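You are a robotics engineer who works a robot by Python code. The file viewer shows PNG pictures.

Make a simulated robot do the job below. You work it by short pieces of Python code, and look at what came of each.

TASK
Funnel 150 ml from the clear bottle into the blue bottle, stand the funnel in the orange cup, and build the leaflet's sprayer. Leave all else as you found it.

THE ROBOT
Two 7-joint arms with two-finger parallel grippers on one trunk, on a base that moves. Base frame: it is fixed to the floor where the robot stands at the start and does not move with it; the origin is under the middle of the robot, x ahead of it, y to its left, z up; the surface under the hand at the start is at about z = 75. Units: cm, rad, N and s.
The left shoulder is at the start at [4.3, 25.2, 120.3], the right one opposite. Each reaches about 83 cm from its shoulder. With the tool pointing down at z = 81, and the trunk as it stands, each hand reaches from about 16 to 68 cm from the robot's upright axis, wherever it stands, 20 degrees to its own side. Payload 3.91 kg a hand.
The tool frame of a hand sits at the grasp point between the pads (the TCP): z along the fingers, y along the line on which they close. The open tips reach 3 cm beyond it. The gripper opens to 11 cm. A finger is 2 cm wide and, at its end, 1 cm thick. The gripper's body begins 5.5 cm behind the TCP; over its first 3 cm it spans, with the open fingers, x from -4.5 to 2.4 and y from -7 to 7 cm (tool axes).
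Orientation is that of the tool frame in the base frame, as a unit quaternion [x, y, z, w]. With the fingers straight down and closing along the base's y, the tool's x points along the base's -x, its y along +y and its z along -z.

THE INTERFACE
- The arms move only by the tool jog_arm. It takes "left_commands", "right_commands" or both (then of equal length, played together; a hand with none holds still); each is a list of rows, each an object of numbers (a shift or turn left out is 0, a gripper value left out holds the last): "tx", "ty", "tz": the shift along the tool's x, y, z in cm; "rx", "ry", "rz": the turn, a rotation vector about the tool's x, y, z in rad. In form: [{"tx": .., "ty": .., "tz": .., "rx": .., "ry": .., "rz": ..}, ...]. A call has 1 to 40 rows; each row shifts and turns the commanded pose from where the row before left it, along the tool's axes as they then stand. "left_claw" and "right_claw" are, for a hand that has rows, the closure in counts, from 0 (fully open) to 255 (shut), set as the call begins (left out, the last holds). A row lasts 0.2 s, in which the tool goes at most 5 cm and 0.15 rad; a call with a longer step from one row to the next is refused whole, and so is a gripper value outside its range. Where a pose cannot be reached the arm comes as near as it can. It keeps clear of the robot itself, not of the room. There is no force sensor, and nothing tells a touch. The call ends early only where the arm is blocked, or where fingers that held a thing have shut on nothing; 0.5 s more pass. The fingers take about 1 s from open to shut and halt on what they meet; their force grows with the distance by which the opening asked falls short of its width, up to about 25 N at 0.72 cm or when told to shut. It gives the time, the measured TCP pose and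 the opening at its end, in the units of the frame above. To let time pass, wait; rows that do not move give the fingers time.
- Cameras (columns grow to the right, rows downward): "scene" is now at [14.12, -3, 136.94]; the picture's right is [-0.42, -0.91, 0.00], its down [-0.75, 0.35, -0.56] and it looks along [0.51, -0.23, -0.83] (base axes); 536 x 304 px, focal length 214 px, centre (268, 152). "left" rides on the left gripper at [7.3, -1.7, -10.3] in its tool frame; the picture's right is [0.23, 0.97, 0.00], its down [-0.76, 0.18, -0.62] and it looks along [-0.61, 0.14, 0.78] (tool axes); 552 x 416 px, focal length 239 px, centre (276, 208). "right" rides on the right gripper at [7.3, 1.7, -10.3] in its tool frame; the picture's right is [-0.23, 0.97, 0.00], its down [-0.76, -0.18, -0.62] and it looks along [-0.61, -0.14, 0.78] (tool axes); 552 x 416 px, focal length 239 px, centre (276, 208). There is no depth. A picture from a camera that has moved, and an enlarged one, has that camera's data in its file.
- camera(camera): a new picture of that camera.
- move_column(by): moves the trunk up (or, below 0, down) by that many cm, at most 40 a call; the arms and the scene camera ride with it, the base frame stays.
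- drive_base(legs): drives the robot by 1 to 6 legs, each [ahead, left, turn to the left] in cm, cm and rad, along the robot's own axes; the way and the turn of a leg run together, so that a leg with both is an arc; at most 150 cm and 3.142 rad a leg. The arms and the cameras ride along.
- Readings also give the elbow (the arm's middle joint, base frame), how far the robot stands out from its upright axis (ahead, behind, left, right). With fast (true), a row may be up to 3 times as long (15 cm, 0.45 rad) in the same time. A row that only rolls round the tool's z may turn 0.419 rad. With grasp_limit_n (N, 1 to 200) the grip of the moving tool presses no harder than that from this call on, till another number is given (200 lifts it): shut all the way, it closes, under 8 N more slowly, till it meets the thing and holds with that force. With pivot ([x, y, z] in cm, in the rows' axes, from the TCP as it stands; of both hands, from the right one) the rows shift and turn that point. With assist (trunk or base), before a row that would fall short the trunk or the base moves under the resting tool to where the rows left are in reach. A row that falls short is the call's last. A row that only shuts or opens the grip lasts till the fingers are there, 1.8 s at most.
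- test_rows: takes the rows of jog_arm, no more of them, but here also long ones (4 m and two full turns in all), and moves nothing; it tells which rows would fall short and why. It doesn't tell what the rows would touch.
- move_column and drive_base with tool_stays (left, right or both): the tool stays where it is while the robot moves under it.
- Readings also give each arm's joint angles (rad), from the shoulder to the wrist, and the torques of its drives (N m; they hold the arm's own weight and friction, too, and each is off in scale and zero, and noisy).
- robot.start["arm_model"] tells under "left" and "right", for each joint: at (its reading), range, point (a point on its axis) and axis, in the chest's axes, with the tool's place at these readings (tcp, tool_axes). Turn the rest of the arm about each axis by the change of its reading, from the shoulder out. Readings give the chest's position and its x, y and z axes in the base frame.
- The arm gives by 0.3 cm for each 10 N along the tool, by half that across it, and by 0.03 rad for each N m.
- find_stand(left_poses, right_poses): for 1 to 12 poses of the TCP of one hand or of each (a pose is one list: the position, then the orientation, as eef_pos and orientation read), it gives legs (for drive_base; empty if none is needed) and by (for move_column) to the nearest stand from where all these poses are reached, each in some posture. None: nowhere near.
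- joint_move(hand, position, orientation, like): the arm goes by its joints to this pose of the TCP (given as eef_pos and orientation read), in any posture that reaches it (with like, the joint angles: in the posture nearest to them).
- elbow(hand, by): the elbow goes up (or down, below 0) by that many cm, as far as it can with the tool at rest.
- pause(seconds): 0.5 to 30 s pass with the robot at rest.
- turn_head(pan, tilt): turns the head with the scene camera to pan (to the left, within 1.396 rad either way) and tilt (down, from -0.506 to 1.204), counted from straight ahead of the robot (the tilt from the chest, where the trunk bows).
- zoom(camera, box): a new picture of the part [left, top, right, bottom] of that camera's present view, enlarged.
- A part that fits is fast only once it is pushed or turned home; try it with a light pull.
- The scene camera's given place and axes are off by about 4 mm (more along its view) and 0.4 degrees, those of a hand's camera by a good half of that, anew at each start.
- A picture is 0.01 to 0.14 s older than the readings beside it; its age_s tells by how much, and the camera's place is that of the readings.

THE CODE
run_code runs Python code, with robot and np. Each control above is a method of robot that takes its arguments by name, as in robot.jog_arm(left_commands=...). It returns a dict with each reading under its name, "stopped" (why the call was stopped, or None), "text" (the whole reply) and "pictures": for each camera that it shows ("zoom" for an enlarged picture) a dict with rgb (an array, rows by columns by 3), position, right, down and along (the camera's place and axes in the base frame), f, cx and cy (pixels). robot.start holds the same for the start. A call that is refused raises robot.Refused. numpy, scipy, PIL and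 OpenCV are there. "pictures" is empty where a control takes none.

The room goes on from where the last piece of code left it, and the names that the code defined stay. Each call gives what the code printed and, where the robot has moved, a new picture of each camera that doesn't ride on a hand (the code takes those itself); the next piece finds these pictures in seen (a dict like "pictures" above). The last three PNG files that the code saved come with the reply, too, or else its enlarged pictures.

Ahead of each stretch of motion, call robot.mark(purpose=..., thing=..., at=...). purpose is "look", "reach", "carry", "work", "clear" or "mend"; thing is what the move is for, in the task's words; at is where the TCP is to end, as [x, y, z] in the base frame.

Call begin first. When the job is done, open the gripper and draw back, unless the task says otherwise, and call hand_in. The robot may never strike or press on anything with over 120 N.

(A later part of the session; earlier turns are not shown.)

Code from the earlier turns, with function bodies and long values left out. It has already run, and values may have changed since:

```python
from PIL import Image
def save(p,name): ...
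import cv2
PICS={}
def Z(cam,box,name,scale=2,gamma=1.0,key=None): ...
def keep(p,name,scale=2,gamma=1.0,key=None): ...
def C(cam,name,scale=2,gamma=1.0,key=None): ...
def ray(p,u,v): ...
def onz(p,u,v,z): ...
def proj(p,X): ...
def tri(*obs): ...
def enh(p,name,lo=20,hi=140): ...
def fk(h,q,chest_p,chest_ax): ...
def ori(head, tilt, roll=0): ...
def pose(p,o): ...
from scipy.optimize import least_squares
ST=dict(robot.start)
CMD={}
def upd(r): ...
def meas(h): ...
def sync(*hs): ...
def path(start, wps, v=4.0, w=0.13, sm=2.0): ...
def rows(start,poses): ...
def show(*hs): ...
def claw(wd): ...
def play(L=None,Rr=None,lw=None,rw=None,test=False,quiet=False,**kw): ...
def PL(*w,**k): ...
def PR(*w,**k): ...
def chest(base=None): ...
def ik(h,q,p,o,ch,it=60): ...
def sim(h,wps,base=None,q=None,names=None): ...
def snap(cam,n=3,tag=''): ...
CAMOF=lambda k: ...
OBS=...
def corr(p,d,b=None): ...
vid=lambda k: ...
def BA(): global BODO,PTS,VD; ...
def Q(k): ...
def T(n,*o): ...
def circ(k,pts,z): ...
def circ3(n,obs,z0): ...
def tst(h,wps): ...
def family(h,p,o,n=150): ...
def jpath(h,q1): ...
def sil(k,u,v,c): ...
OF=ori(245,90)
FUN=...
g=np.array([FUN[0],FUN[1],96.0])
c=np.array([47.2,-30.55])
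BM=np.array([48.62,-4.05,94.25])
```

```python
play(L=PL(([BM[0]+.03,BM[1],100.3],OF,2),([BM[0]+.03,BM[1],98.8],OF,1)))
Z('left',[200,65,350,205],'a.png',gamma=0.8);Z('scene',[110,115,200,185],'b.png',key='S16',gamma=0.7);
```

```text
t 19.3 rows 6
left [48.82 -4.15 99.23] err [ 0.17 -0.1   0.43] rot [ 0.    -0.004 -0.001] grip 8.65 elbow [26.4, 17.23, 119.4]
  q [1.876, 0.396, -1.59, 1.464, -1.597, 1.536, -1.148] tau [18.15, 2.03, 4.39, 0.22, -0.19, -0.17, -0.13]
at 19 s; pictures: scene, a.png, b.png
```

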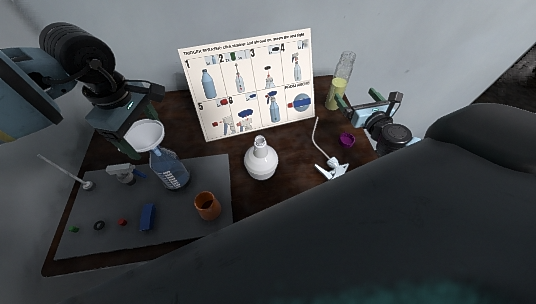

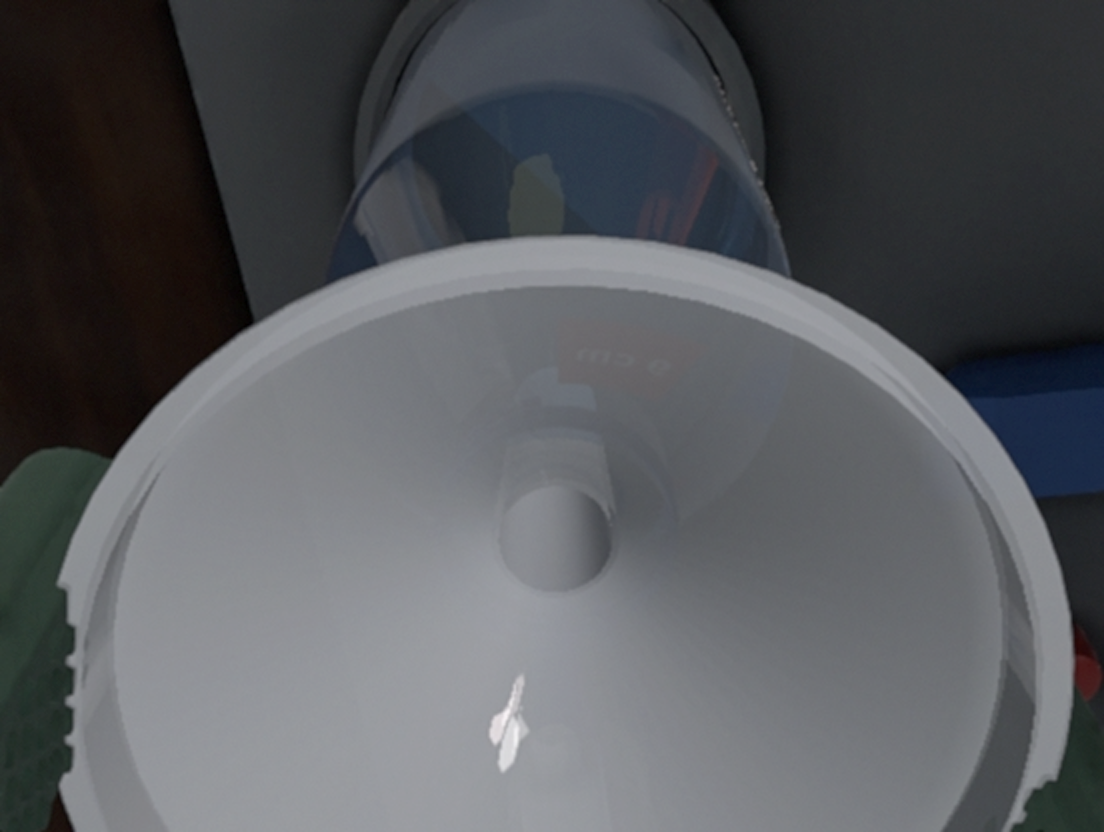

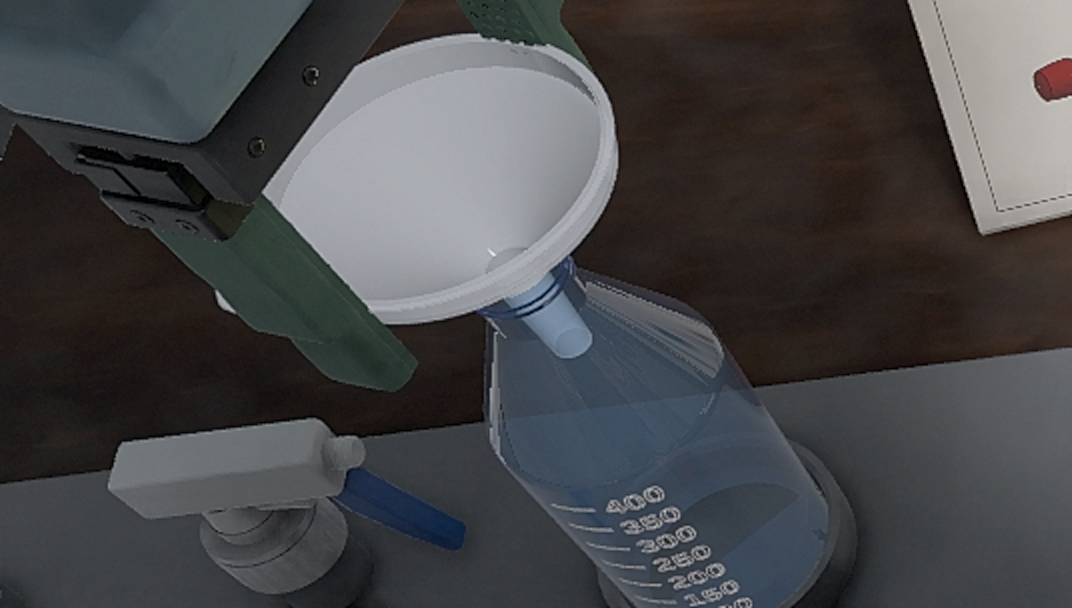

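```python
robot.mark(purpose='clear',thing='funnel',at=[50,10,107])
play(L=[(np.array([48.66,-4.05,99.15]),OF)]*2,lw=11)
assert ST['left_grip_width']>10.5
CB=np.array([69.4,-64.45]);OB=ori(0,0);GB=np.array([CB[0]-0.5,CB[1],85.5])
robot.mark(purpose='reach',thing='clear bottle',at=GB.tolist())
play(L=PL(([48.66,-4.05,105.5],OF,2.5),([50,10,107],OF)),Rr=PR(([62.5,CB[1],86],OB,2.5),(GB,OB,2)),rw=8.5)
C('right','a.png',key='R10');C('left','b.png',key='L12',gamma=0.7);Z('scene',[110,115,200,185],'c.png',key='S17',gamma=0.7);
```

```text
t 19.8 rows 2
left [48.74 -3.95 99.27] err [0.08 0.1  0.12] rot [ 0.    -0.004 -0.001] grip 11.02 elbow [26.53, 17.33, 119.6]
  q [1.878, 0.4, -1.59, 1.466, -1.595, 1.538, -1.148] tau [21.09, 2.2, 6.3, 0.48, 0.14, -0.1, -0.23]
t 22.0 rows 9
left [ 50.15   9.94 107.03] err [ 0.15 -0.06  0.03] rot [-0.001 -0.003 -0.001] grip 11.02 elbow [22.26, 22.92, 123.08]
  q [1.984, 0.604, -1.532, 1.339, -1.525, 1.665, -1.48] tau [21.15, 2.09, 5.59, 0.22, -0.02, -0.12, -0.14]
right [ 68.89 -64.47  85.55] err [-0.01 -0.02  0.05] rot [-0.003  0.     0.003] grip 8.49 elbow [20.95, -55.22, 90.39]
  q [0.616, 0.234, 0.468, 1.15, 1.822, -0.319, 1.379] tau [13.08, 7.24, 0.91, 7.58, 0.35, -0.13, 0.04]
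at 22 s; pictures: scene, a.png, b.png, c.png
```

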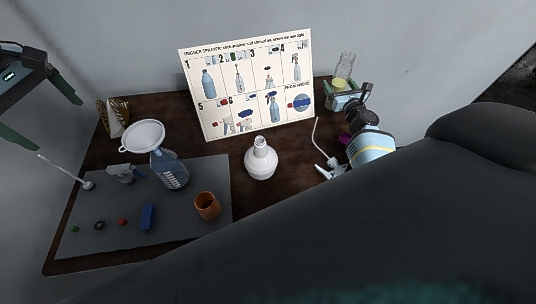

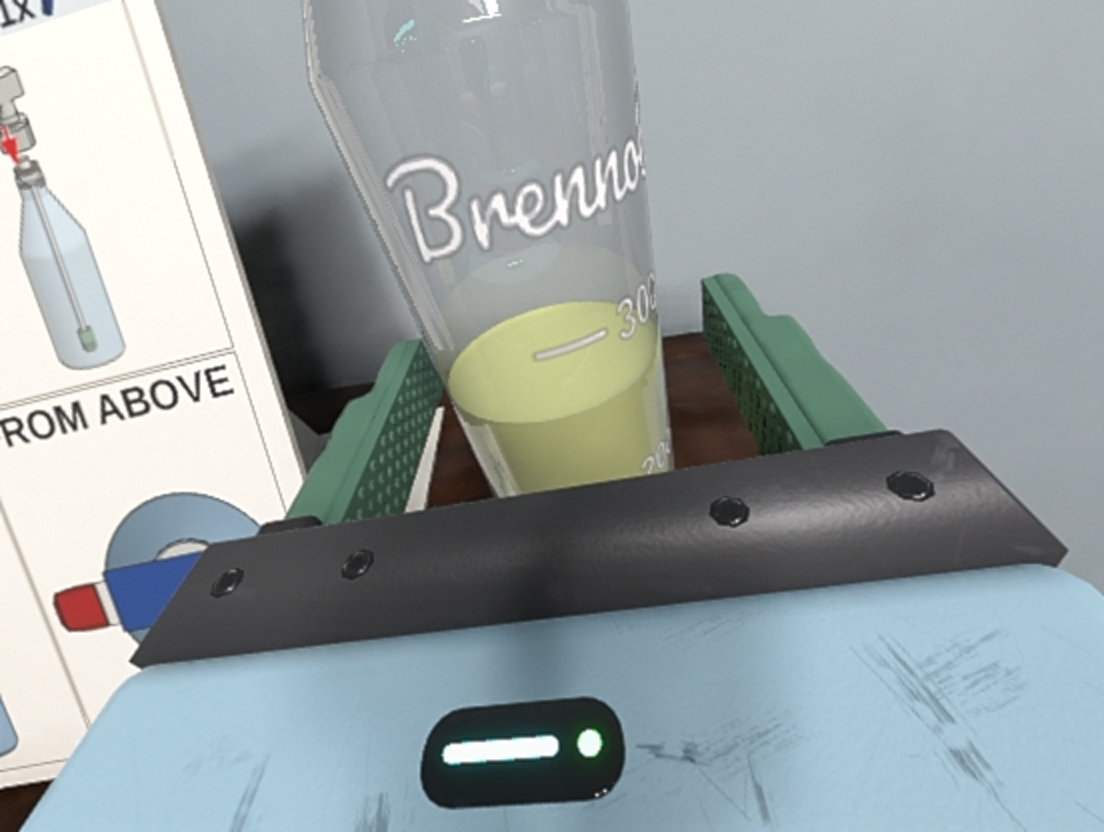

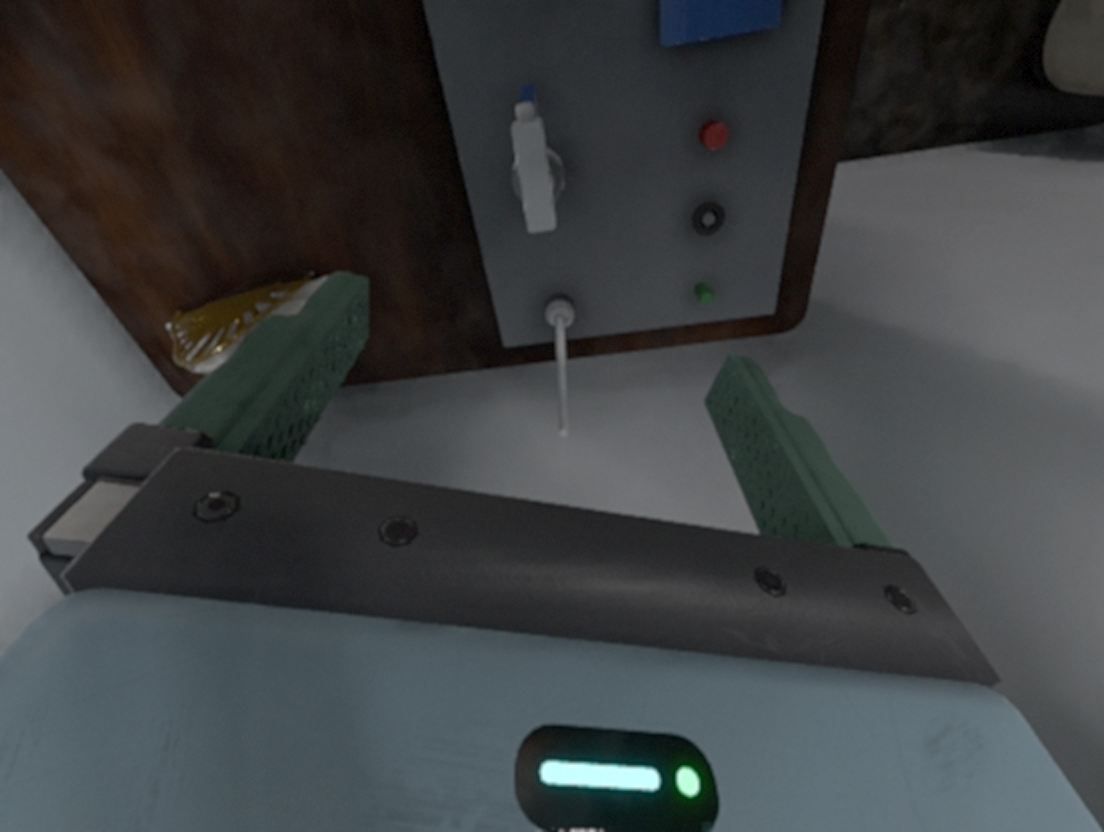

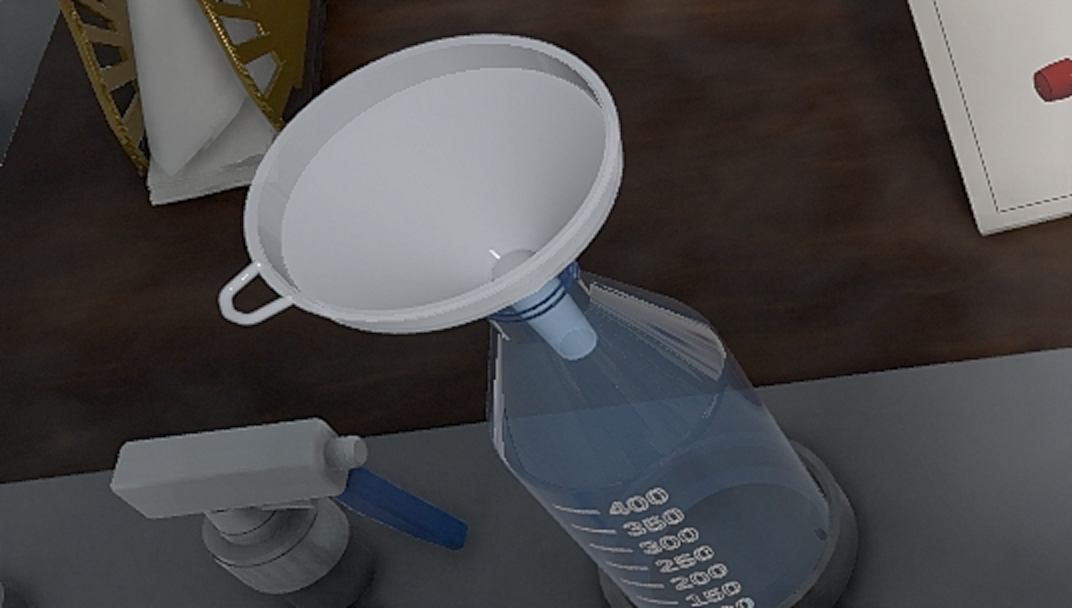

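```python
snap('left',4,'wait')
for u,v in [(307,75),(432,360),(497,495),(636,70),(660,320),(673,465)]: print(u,v,sil('R10',u,v,CB))
def oncyl(k,u,v,c,r):
    o,d=ray(Q(k),u,v);a=d[:2]@d[:2];b=(o[:2]-c[:2])@d[:2];cc=(o[:2]-c[:2])@(o[:2]-c[:2])-r*r
    return o+d*(-b-np.sqrt(b*b-a*cc))/a
print('300',oncyl('R10',570,348,CB,2.78),oncyl('R8',585,270,CB,2.78),'200',oncyl('R8',601,350,CB,2.78),'liq',oncyl('R10',550,420,CB,2.7),oncyl('R8',570,307,CB,2.7))
circ3('liquid',{'R10':[(448,385),(658,338),(575,301),(520,423),(490,325),(620,395)],'R8':[(521,287),(629,270),(580,250),(570,307)]},87)
for z in (98.5,98.8,99.1): print(z,circ('S17',[(244,220),(300,112),(400,52),(490,34),(590,70),(615,130),(380,320),(500,278)],z))
for u,v in [(380,264),(394,279),(406,294),(419,307),(431,322),(443,335),(454,348)]: print(oncyl('S8',u,v,BM,3.75))
```

```text
307 75 (np.float64(93.16), 2.72)
432 360 (np.float64(87.52), 2.78)
497 495 (np.float64(82.59), 2.67)
636 70 (np.float64(91.95), -2.92)
660 320 (np.float64(86.96), -2.91)
673 465 (np.float64(81.99), -2.88)
300 [ 66.753 -65.3    88.028] [ 66.726 -65.209  88.116] 200 [ 66.724 -65.203  83.734] liq [ 66.701 -64.52   86.39 ] [ 66.711 -64.212  86.494]
liquid [ 68.737 -64.579  86.862   2.638] maxres 0.102
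98.5 (array([48.934, -3.803,  4.663]), 0.154)
98.8 (array([48.652, -3.968,  4.627]), 0.152)
99.1 (array([48.369, -4.133,  4.59 ]), 0.151)
[44.904 -3.548 86.807]
[44.9   -3.578 85.537]
[44.905 -3.537 84.232]
[44.898 -3.596 83.041]
[44.903 -3.554 81.639]
[44.9   -3.577 80.365]
[44.902 -3.562 79.055]
at 22 s; pictures: 204_zoom.png, 205_zoom.png, 206_zoom.png
```

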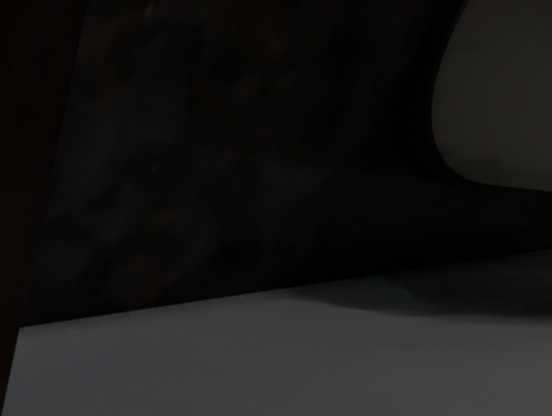

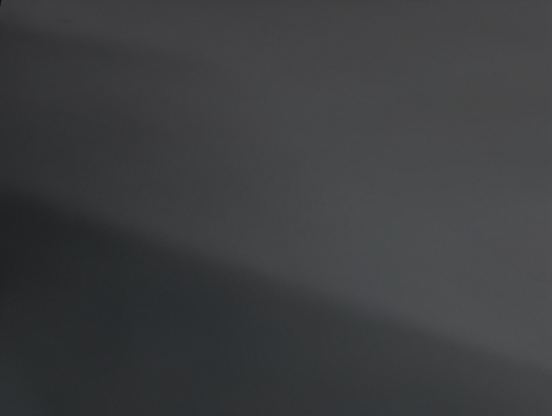

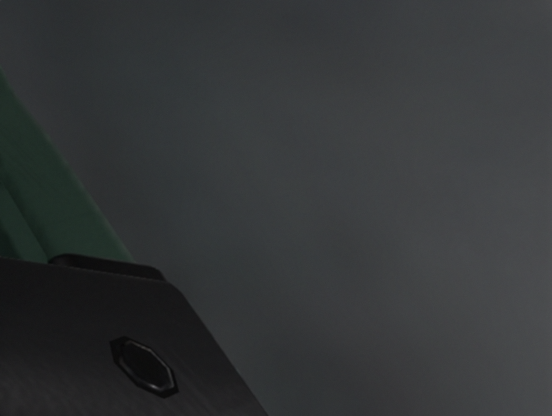

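```python
hh=np.linspace(0.08,22.1,600);rr=np.interp(hh,[0,18.0,19.1,22.1],[2.705,2.705,2.18,2.18])
def Vret(t):
    t=np.radians(t);u=np.clip(((22.1-hh)/np.tan(t)-2.18)/rr,-1,1)
    return float(np.trapezoid(rr**2*(np.pi/2+np.arcsin(u)+u*np.sqrt(1-u*u)),hh))
for t in [60,70,74,76,77,78,79,80,81,82,83,84,85,86,87,88,90]: print(t,round(Vret(t)),round(262-Vret(t)))
LIP=np.array([11.6,-2.25,0.5])
HP=25
def pourpose(t,back=1.3,z=100.6):
    o=ori(HP,0,-t);d=np.array([-np.sin(np.radians(HP)),np.cos(np.radians(HP)),0])
    return np.array([48.65,-4.0,z])-d*back-o.apply(LIP),o
print(OB.as_matrix())
for t in (60,70,77,85):
    p,o=pourpose(t);print(t,p,'low bottom edge',p+o.apply([-10.5,-2.8,.5]),'shoulder',p+o.apply([7.5,-2.8,.5]),'cam',p+o.apply([7.3,1.7,-10.3]))
CARRY=[(GB+[0,0,4],OB),([64,-64.3,98],OB),([57,-56,106],ori(5,0,-10)),([54,-33,106],ori(18,0,-40)),pourpose(64,2.0,105.5),pourpose(73,1.3,101.6)]
tst('right',CARRY+[pourpose(88)]);sim('right',CARRY+[pourpose(88)]);
```

```text
60 409 -147
70 360 -98
74 323 -61
76 297 -35
77 281 -19
78 263 -1
79 242 20
80 221 41
81 199 63
82 177 85
83 155 107
84 133 129
85 111 151
86 91 171
87 71 191
88 52 210
90 21 241
[[ 0.  0.  1.]
 [ 0. -1.  0.]
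 [ 1.  0.  0.]]
60 [ 53.467 -15.514  96.749] low bottom edge [ 57.172 -22.275  89.074] shoulder [50.584 -8.147 98.074] cam [ 41.82  -14.907 101.871]
70 [ 53.678 -15.966  98.747] low bottom edge [ 57.897 -23.829  92.525] shoulder [50.748 -8.499 98.681] cam [ 41.69  -14.629 102.841]
77 [ 53.737 -16.092 100.183] low bottom edge [ 58.248 -24.582  95.093] shoulder [50.835 -8.687 99.142] cam [ 41.557 -14.345 103.481]
85 [ 53.713 -16.04  101.83 ] low bottom edge [ 58.483 -25.088  98.126] shoulder [50.905 -8.836 99.695] cam [ 41.367 -13.937 104.16 ]
right every row is in reach
[ 68.9  -64.45  89.5 ] q [ 0.53  0.42  0.21  1.29  1.65 -0.1   1.84] err 0.000 elbow [ 19. -61.  91.] maxy -61
[ 64.  -64.3  98. ] q [ 0.34  1.02 -0.21  1.72  2.38  0.46  1.78] err 0.000 elbow [ 16. -75. 102.] maxy -70
[ 57 -56 106] q [ 0.26  1.29 -0.27  2.18  2.62  0.79  1.54] err 0.000 elbow [ 16. -79. 110.] maxy -77
[ 54 -33 106] q [ 0.85  0.8  -0.86  2.25  2.67  1.02  0.56] err 0.000 elbow [ 26. -67. 100.] maxy -67
[ 53.865 -16.367 102.437] q [ 1.05  0.4  -1.16  1.91  2.54  1.04  0.19] err 0.000 elbow [ 31. -54.  97.] maxy -54
[ 53.712 -16.04  100.36 ] q [ 1.06  0.41 -1.22  1.87  2.49  1.04  0.11] err 0.000 elbow [ 31. -54.  98.] maxy -54
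[ 53.679 -15.967 102.444] q [ 1.16  0.43 -1.29  1.91  2.56  1.11 -0.13] err 0.000 elbow [ 33. -55. 100.] maxy -54
at 22 s; pictures: scene
```

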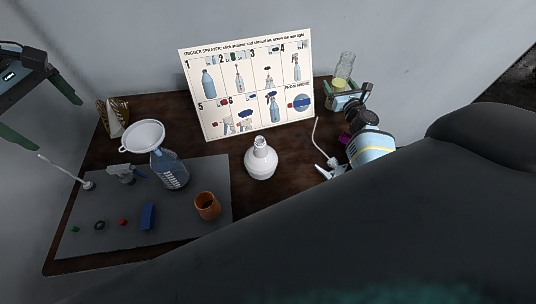

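```python
GB=GB+[0,-0.08,0]
play(Rr=[(GB,OB)],rw=0,grasp_limit_n=25)
assert 5<ST['right_grip_width']<5.9
Z('right',[130,0,380,260],None,key='Rgrip')
robot.mark(purpose='carry',thing='clear bottle',at=pourpose(73,1.3,102.2)[0].tolist())
CARRY=[(GB+[0,0,4],OB,2),([64,-64.3,98],OB),([57,-56,106],ori(5,0,-10)),([54,-33,106],ori(18,0,-40)),(*pourpose(64,2.0,105.5),3,0.07),(*pourpose(72,1.3,102.3),1.2,0.04)]
play(Rr=PR(*CARRY,v=3.5,w=0.09,sm=3))
C('right','a.png',key='R11');Z('scene',[110,95,240,195],'b.png',key='S18',gamma=0.7);C('left','c.png',gamma=0.7);
```

```text
t 23.2 rows 1
right [ 68.87 -64.48  85.56] err [-0.03  0.05  0.06] rot [-0.003  0.     0.003] grip 5.42 elbow [21.07, -55.07, 90.4]
  q [0.618, 0.232, 0.473, 1.147, 1.826, -0.323, 1.372] tau [11.21, 7.6, 0.88, 6.59, 0.14, 0.14, 0.1]
t 29.7 rows 29
right [ 53.72 -16.11 100.76] err [ 0.017 -0.092 -0.095] rot [0.002 0.005 0.001] grip 5.42 elbow [14.14, -41.61, 88.26]
  q [0.485, -0.133, -0.454, 1.89, -0.469, -0.553, 2.244] tau [11.64, -6.44, -0.14, 8.35, -0.46, 1.65, 0.04]
at 30 s; pictures: scene, a.png, b.png, c.png
```

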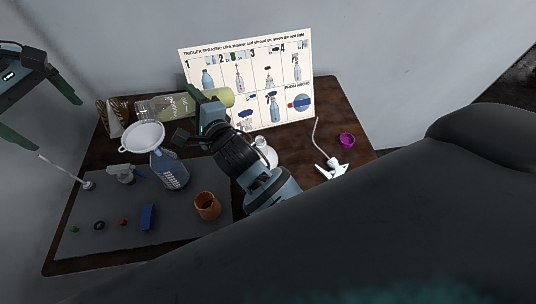

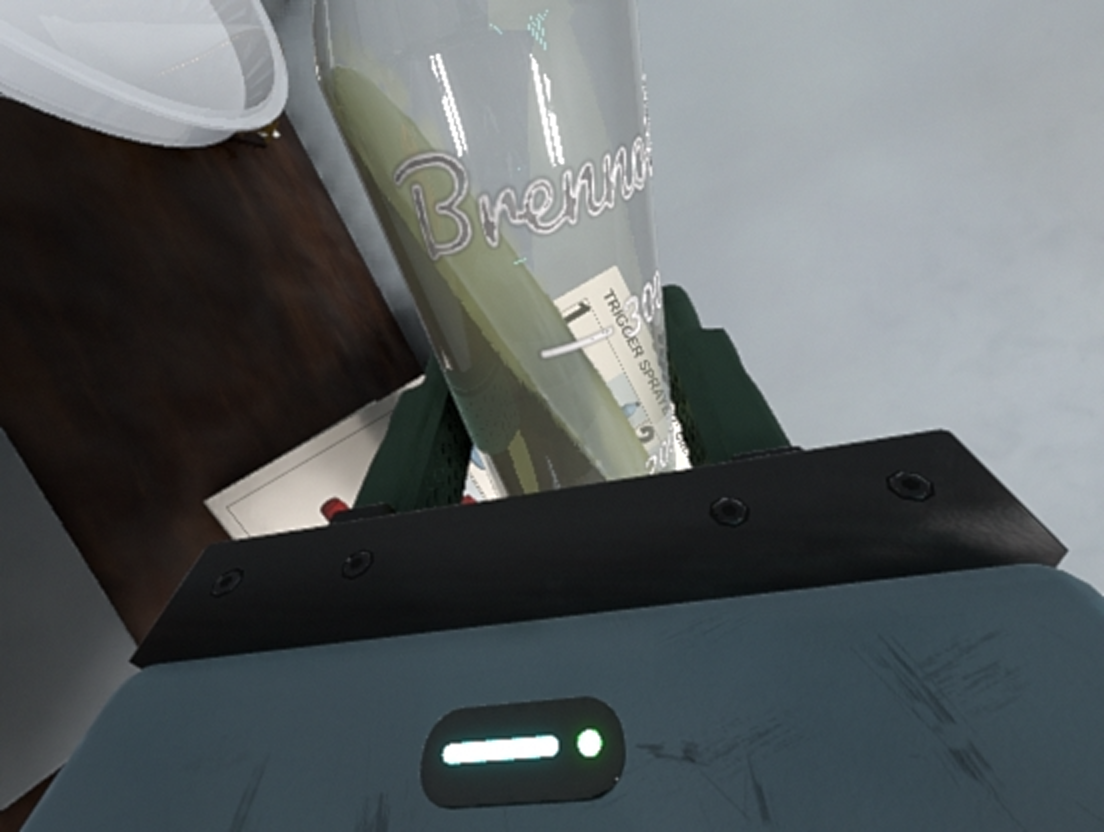

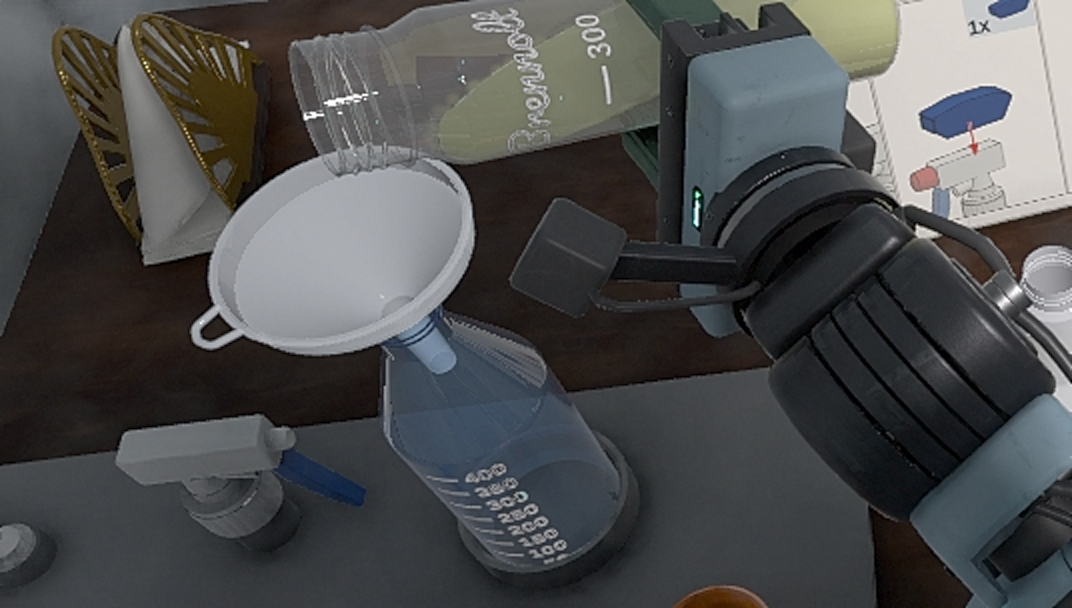

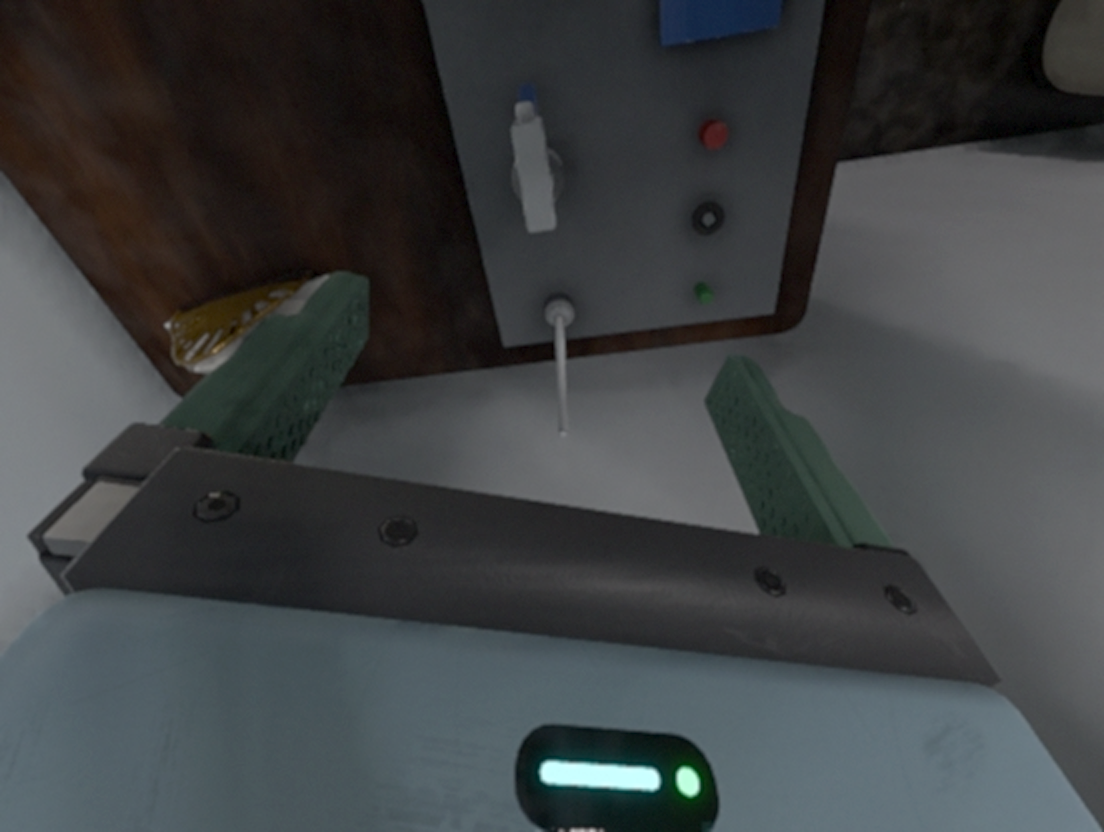

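```python
p,o=meas('right');lp=proj(Q('S18'),p+o.apply(LIP));print('lip px',lp,proj(Q('S18'),p+o.apply([11.6,0,.5])))
assert np.linalg.norm(lp-[325,150])<35
def tilt(): return np.degrees(np.arccos(meas('right')[1].apply([1,0,0])[2]))
Z('scene',[130,150,220,200],None,key='Sempty',gamma=0.7)
robot.mark(purpose='work',thing='pour 150 ml from the clear bottle through the funnel',at=pourpose(85,1.3,101.0)[0].tolist())
play(Rr=PR((*pourpose(77,1.3,101.5),1,0.02),(*pourpose(81,1.3,101.1),1,0.005),sm=2))
print(tilt())
Z('scene',[110,95,240,195],'a.png',key='S19',gamma=0.7);Z('scene',[130,150,220,200],'b.png',gamma=0.7);C('right','c.png');
```

```text
lip px [333.916 159.735] [323.53  107.858]
t 34.7 rows 21
right [ 53.7  -16.03 101.42] err [-0.037  0.062 -0.088] rot [-0.002 -0.001 -0.001] grip 5.42 elbow [15.36, -42.57, 88.48]
  q [0.524, -0.084, -0.499, 1.901, -0.506, -0.604, 2.171] tau [12.96, -5.39, -0.13, 8.21, -0.48, 1.44, -0.03]
81.13584476068728
at 36 s; pictures: scene, a.png, b.png, c.png
```

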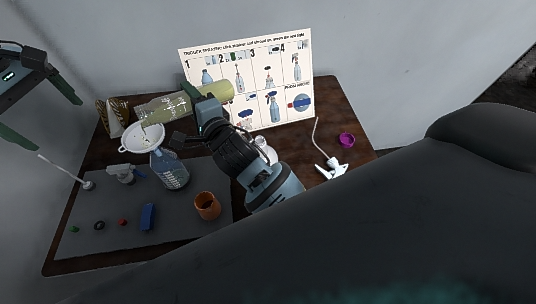

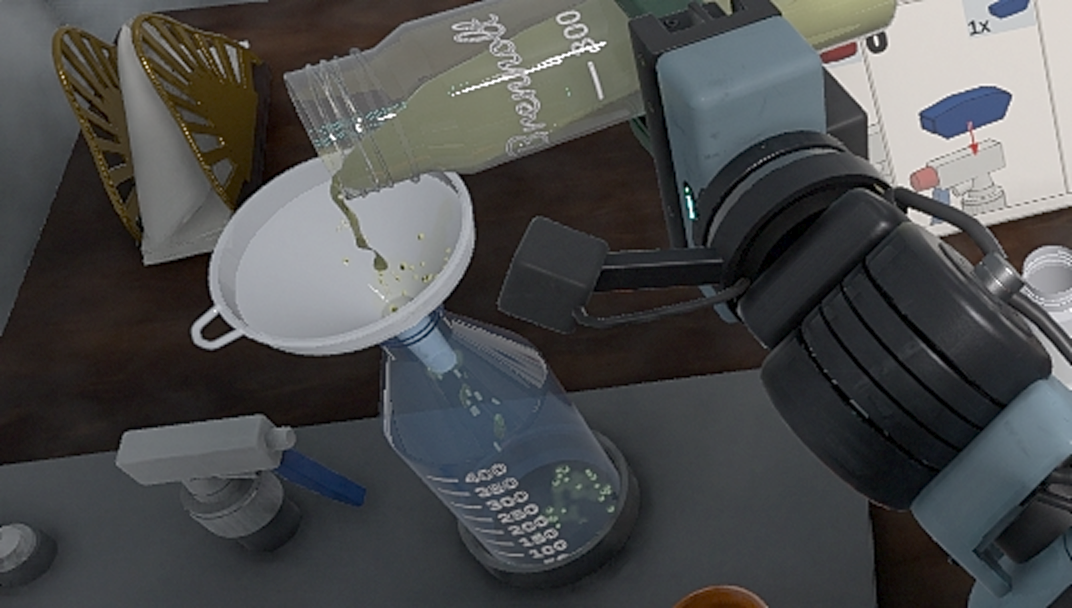

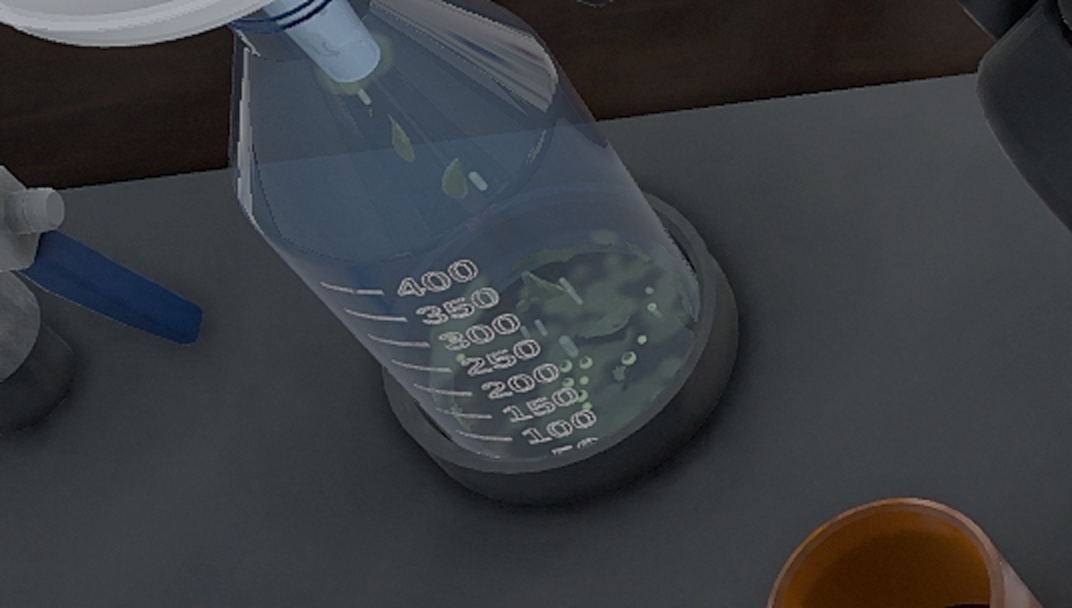

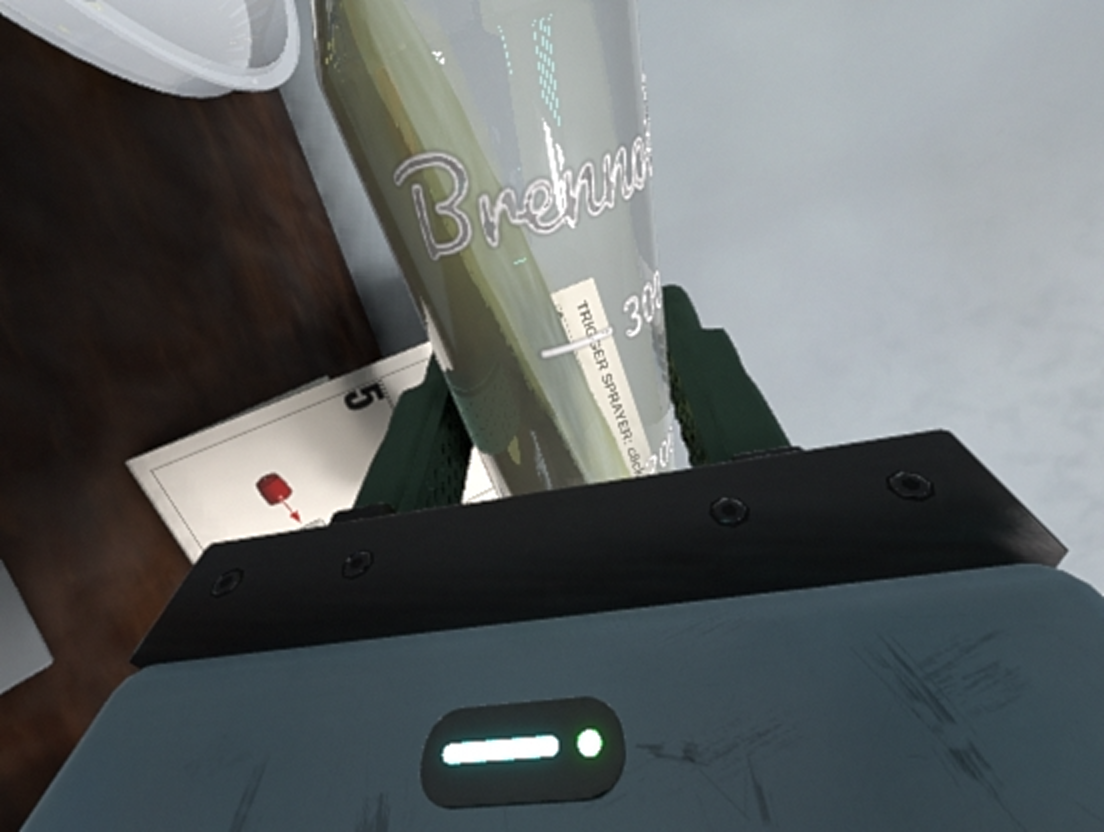

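```python
play(Rr=PR((*pourpose(84.6,1.3,100.8),1,0.003),sm=2))
upd(robot.pause(seconds=3));print(tilt())
Z('scene',[110,95,240,195],'a.png',gamma=0.7);Z('scene',[130,150,220,200],'b.png',gamma=0.7,key='S20');
```

```text
t 42.4 rows 23
right [ 53.81 -16.03 101.9 ] err [ 0.094  0.018 -0.048] rot [ 0.001 -0.001 -0.002] grip 5.42 elbow [16.03, -42.91, 88.51]
  q [0.539, -0.072, -0.513, 1.904, -0.511, -0.621, 2.135] tau [12.74, -5.14, 0.4, 8.32, -0.32, 1.3, -0.02]
84.56086888695556
at 46 s; pictures: scene, a.png, b.png
```

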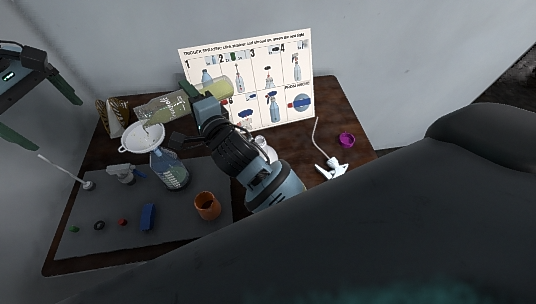

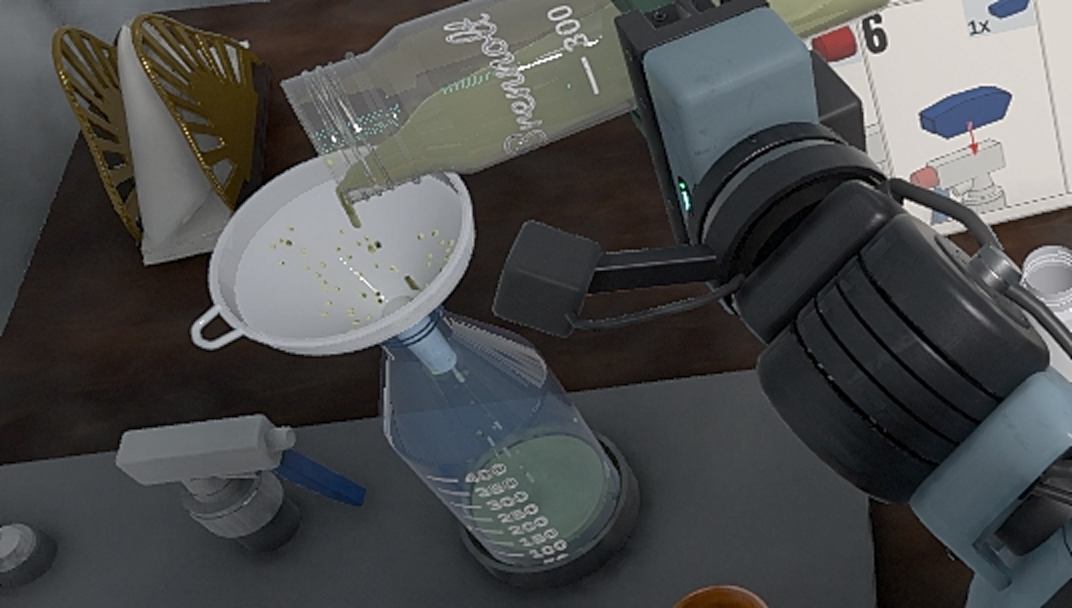

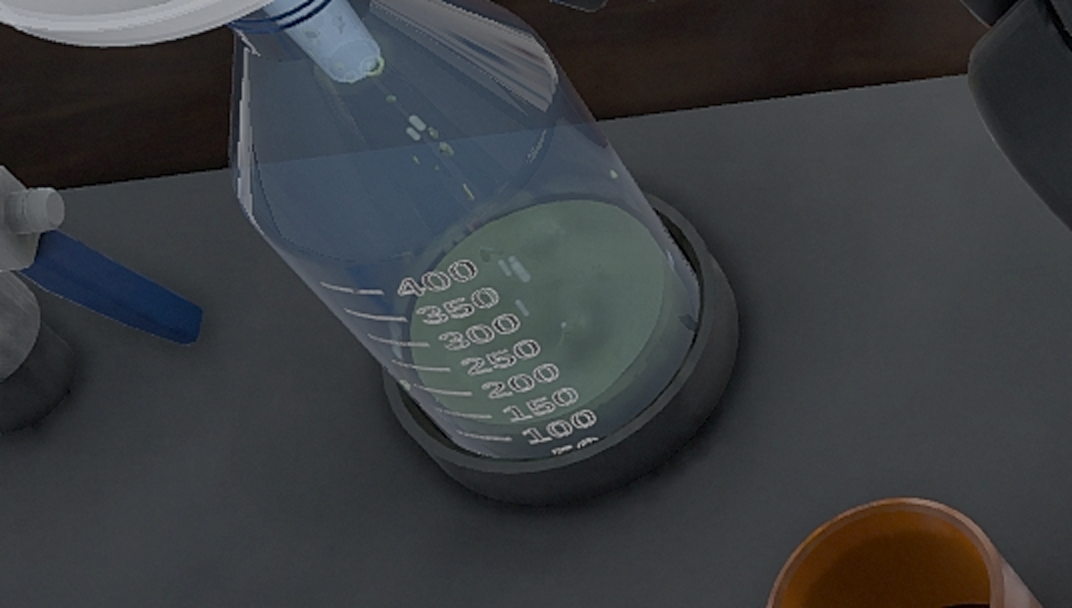

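```python
def surf(k):
    a=cv2.GaussianBlur(PICS[k]['rgb'].astype(np.float32),(0,0),1.5);m=((a[...,1]-a[...,2])>1.5).astype(np.uint8)
    m[:140]=0;m[:,720:]=0;m[:,:360]=0
    m=cv2.morphologyEx(m,cv2.MORPH_OPEN,np.ones((5,5)))
    m=cv2.morphologyEx(m,cv2.MORPH_CLOSE,np.ones((9,9)))
    c=max(cv2.findContours(m,cv2.RETR_EXTERNAL,cv2.CHAIN_APPROX_NONE)[0],key=cv2.contourArea)
    return cv2.convexHull(c)[:,0]+0.5
def level(k):
    pts=surf(k);q=Q(k);o=q['position'];dv=(BM[:2]-o[:2])/np.linalg.norm(BM[:2]-o[:2]);nv=np.array([-dv[1],dv[0]])
    s=least_squares(lambda x:np.array([np.linalg.norm(onz(q,u,v,x[0])[:2]-BM[:2]-nv*x[2])-x[1] for u,v in pts]),[79.5,3.5,0],loss='soft_l1',f_scale=0.03)
    return s.x
Z('scene',[130,150,220,200],'b.png',gamma=0.7,key='S21')
print(level('S20'),level('S21'))
print([sil('S20',u,v,BM[:2]) for u,v in [(285,267),(350,335),(590,120),(630,180)]])
for r_ in (3.65,3.75): print([round(oncyl('S20',u,v,BM,r_)[2],2) for u,v in [(382,292.5),(406,320),(428,345),(449,370),(471,394),(491,417),(511,439)]])
```

```text
[78.55   3.279 -0.044] [78.65   3.317 -0.082]
[(np.float64(86.08), 3.65), (np.float64(82.67), 3.61), (np.float64(84.49), -3.52), (np.float64(81.61), -3.54)]
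[np.float64(86.62), np.float64(85.29), np.float64(84.05), np.float64(82.76), np.float64(81.47), np.float64(80.19), np.float64(78.93)]
[np.float64(86.79), np.float64(85.47), np.float64(84.23), np.float64(82.95), np.float64(81.66), np.float64(80.39), np.float64(79.13)]
at 48 s; pictures: b.png
```

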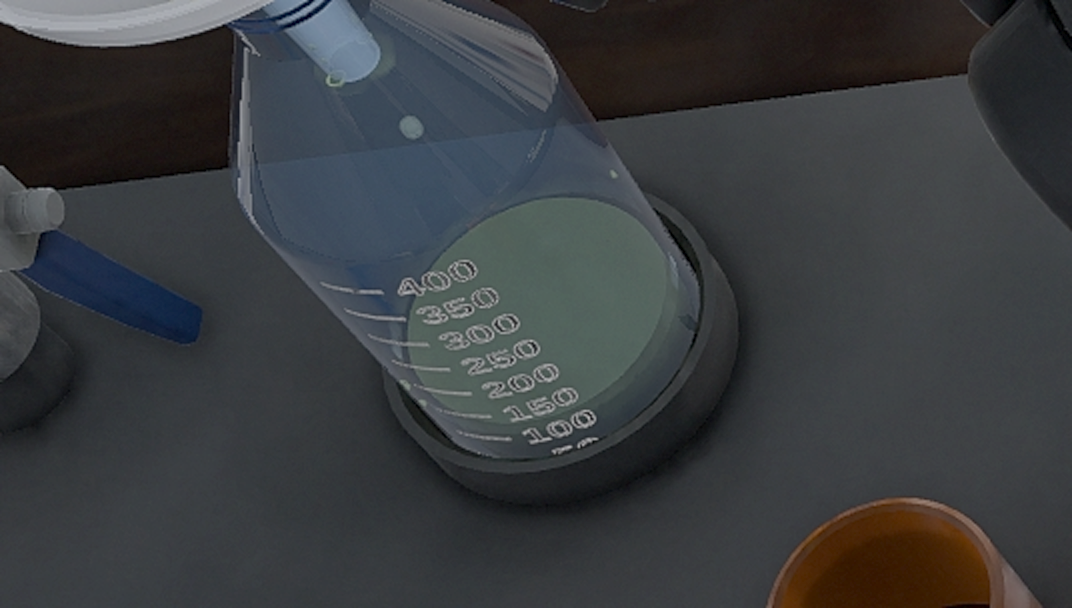

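```python
def contour_clear(V):
    p,o=meas('right');t=np.radians(tilt())
    def vol(d):
        u=np.clip(((22.1-hh)/np.tan(t)-2.18+d/np.sin(t))/rr,-1,1)
        return np.trapezoid(rr**2*(np.pi/2+np.arcsin(u)+u*np.sqrt(1-u*u)),hh)
    from scipy.optimize import brentq
    d=brentq(lambda d:vol(d)-V,-25,4);y=(22.1-hh)/np.tan(t)-2.18+d/np.sin(t);m=np.abs(y)<rr;w=np.sqrt(rr[m]**2-y[m]**2)
    return d,p+o.apply(np.r_[np.c_[hh[m]-10.5,y[m],.5-w],np.c_[hh[m]-10.5,y[m],.5+w]])
def dots(k,sets,name,step=1,rad=1):
    a=PICS[k]['rgb'].copy();q=Q(k)
    for X,col in zip(sets,[(255,0,0),(0,255,0),(0,80,255),(255,255,0),(255,0,255),(0,255,255)]*3):
        for u,v in proj(q,np.atleast_2d(X))[::step]:
            if abs(u)<5000 and abs(v)<5000: cv2.circle(a,(int(u),int(v)),rad,col,-1)
    Image.fromarray(a).save(name)
Z('right',[130,0,380,260],None,key='R12');Z('scene',[125,75,245,135],None,key='S22',gamma=0.8);Z('scene',[130,150,220,200],'c.png',gamma=0.7,key='S23')
cs=[contour_clear(V) for V in (130,150,170)];print([c[0] for c in cs],level('S23'))
dots('R12',[c[1] for c in cs],'a.png',10);dots('S22',[c[1] for c in cs],'b.png',10)
```

```text
[0.09432293257447572, 0.28924114217864894, 0.4772097587834723] [78.924  3.536 -0.017]
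at 51 s; pictures: c.png, a.png, b.png
```

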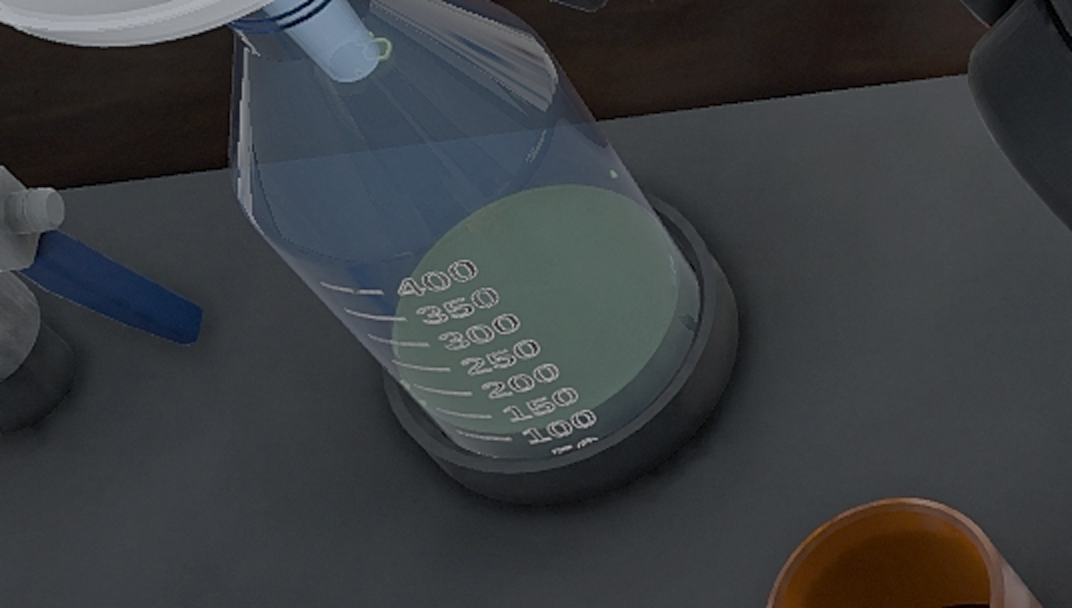

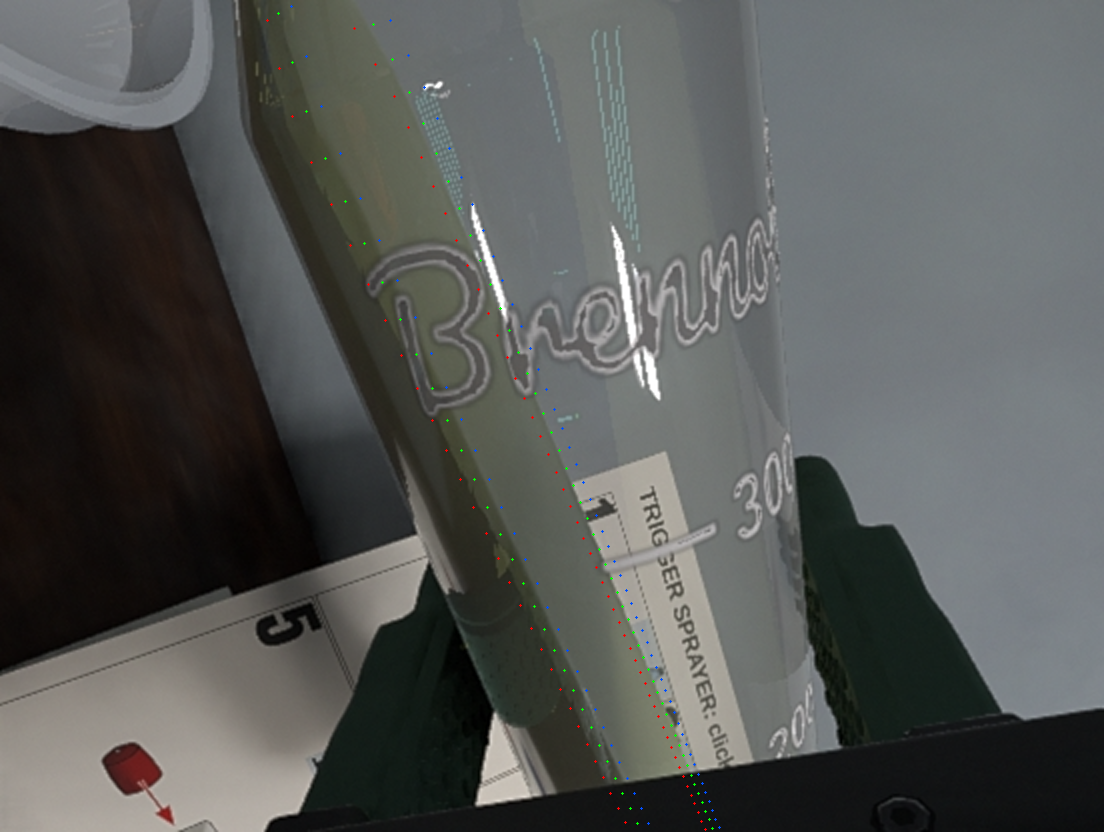

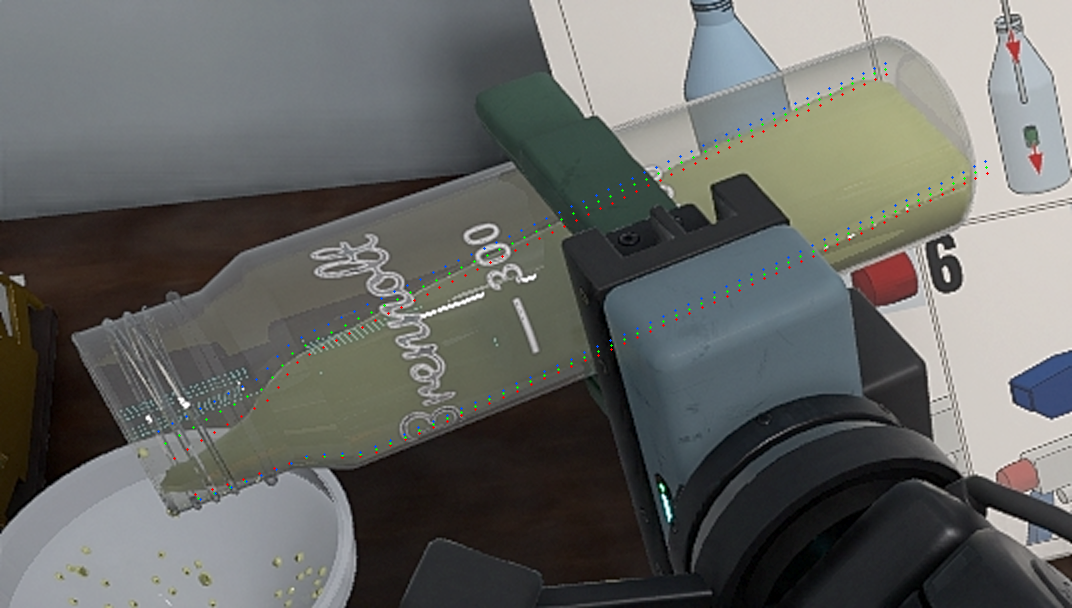

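```python
def ml(k):
    x=level(k);return round(100+(x[0]-78.87)/1.275*50,1),x
play(Rr=PR((*pourpose(86.5,1.3,100.7),1,0.004),sm=2))
for i in range(3):
    upd(robot.pause(seconds=1.5));Z('scene',[130,150,220,200],'b.png',gamma=0.7,key='S24');m=ml('S24');print(ST['time_s'],tilt(),m)
    if m[0]>146: break
if m[0]>146: play(Rr=PR((*pourpose(80,1.3,101.2),1,0.05),sm=1))
Z('scene',[110,95,240,195],'a.png',gamma=0.7);
```

```text
t 53.6 rows 11
right [ 53.72 -16.05 102.11] err [ 0.022 -0.042 -0.128] rot [0.006 0.004 0.001] grip 5.41 elbow [16.43, -42.82, 88.82]
  q [0.546, -0.066, -0.52, 1.909, -0.511, -0.637, 2.114] tau [12.46, -5.4, 0.48, 8.04, -0.31, 1.19, 0.0]
55.2 86.1104966304896 (np.float64(121.5), array([79.417,  3.565, -0.04 ]))
57.1 86.1104966304896 (np.float64(133.5), array([79.724,  3.548, -0.045]))
59.1 86.1104966304896 (np.float64(136.3), array([79.796,  3.568, -0.058]))
at 60 s; pictures: scene, b.png, a.png
```

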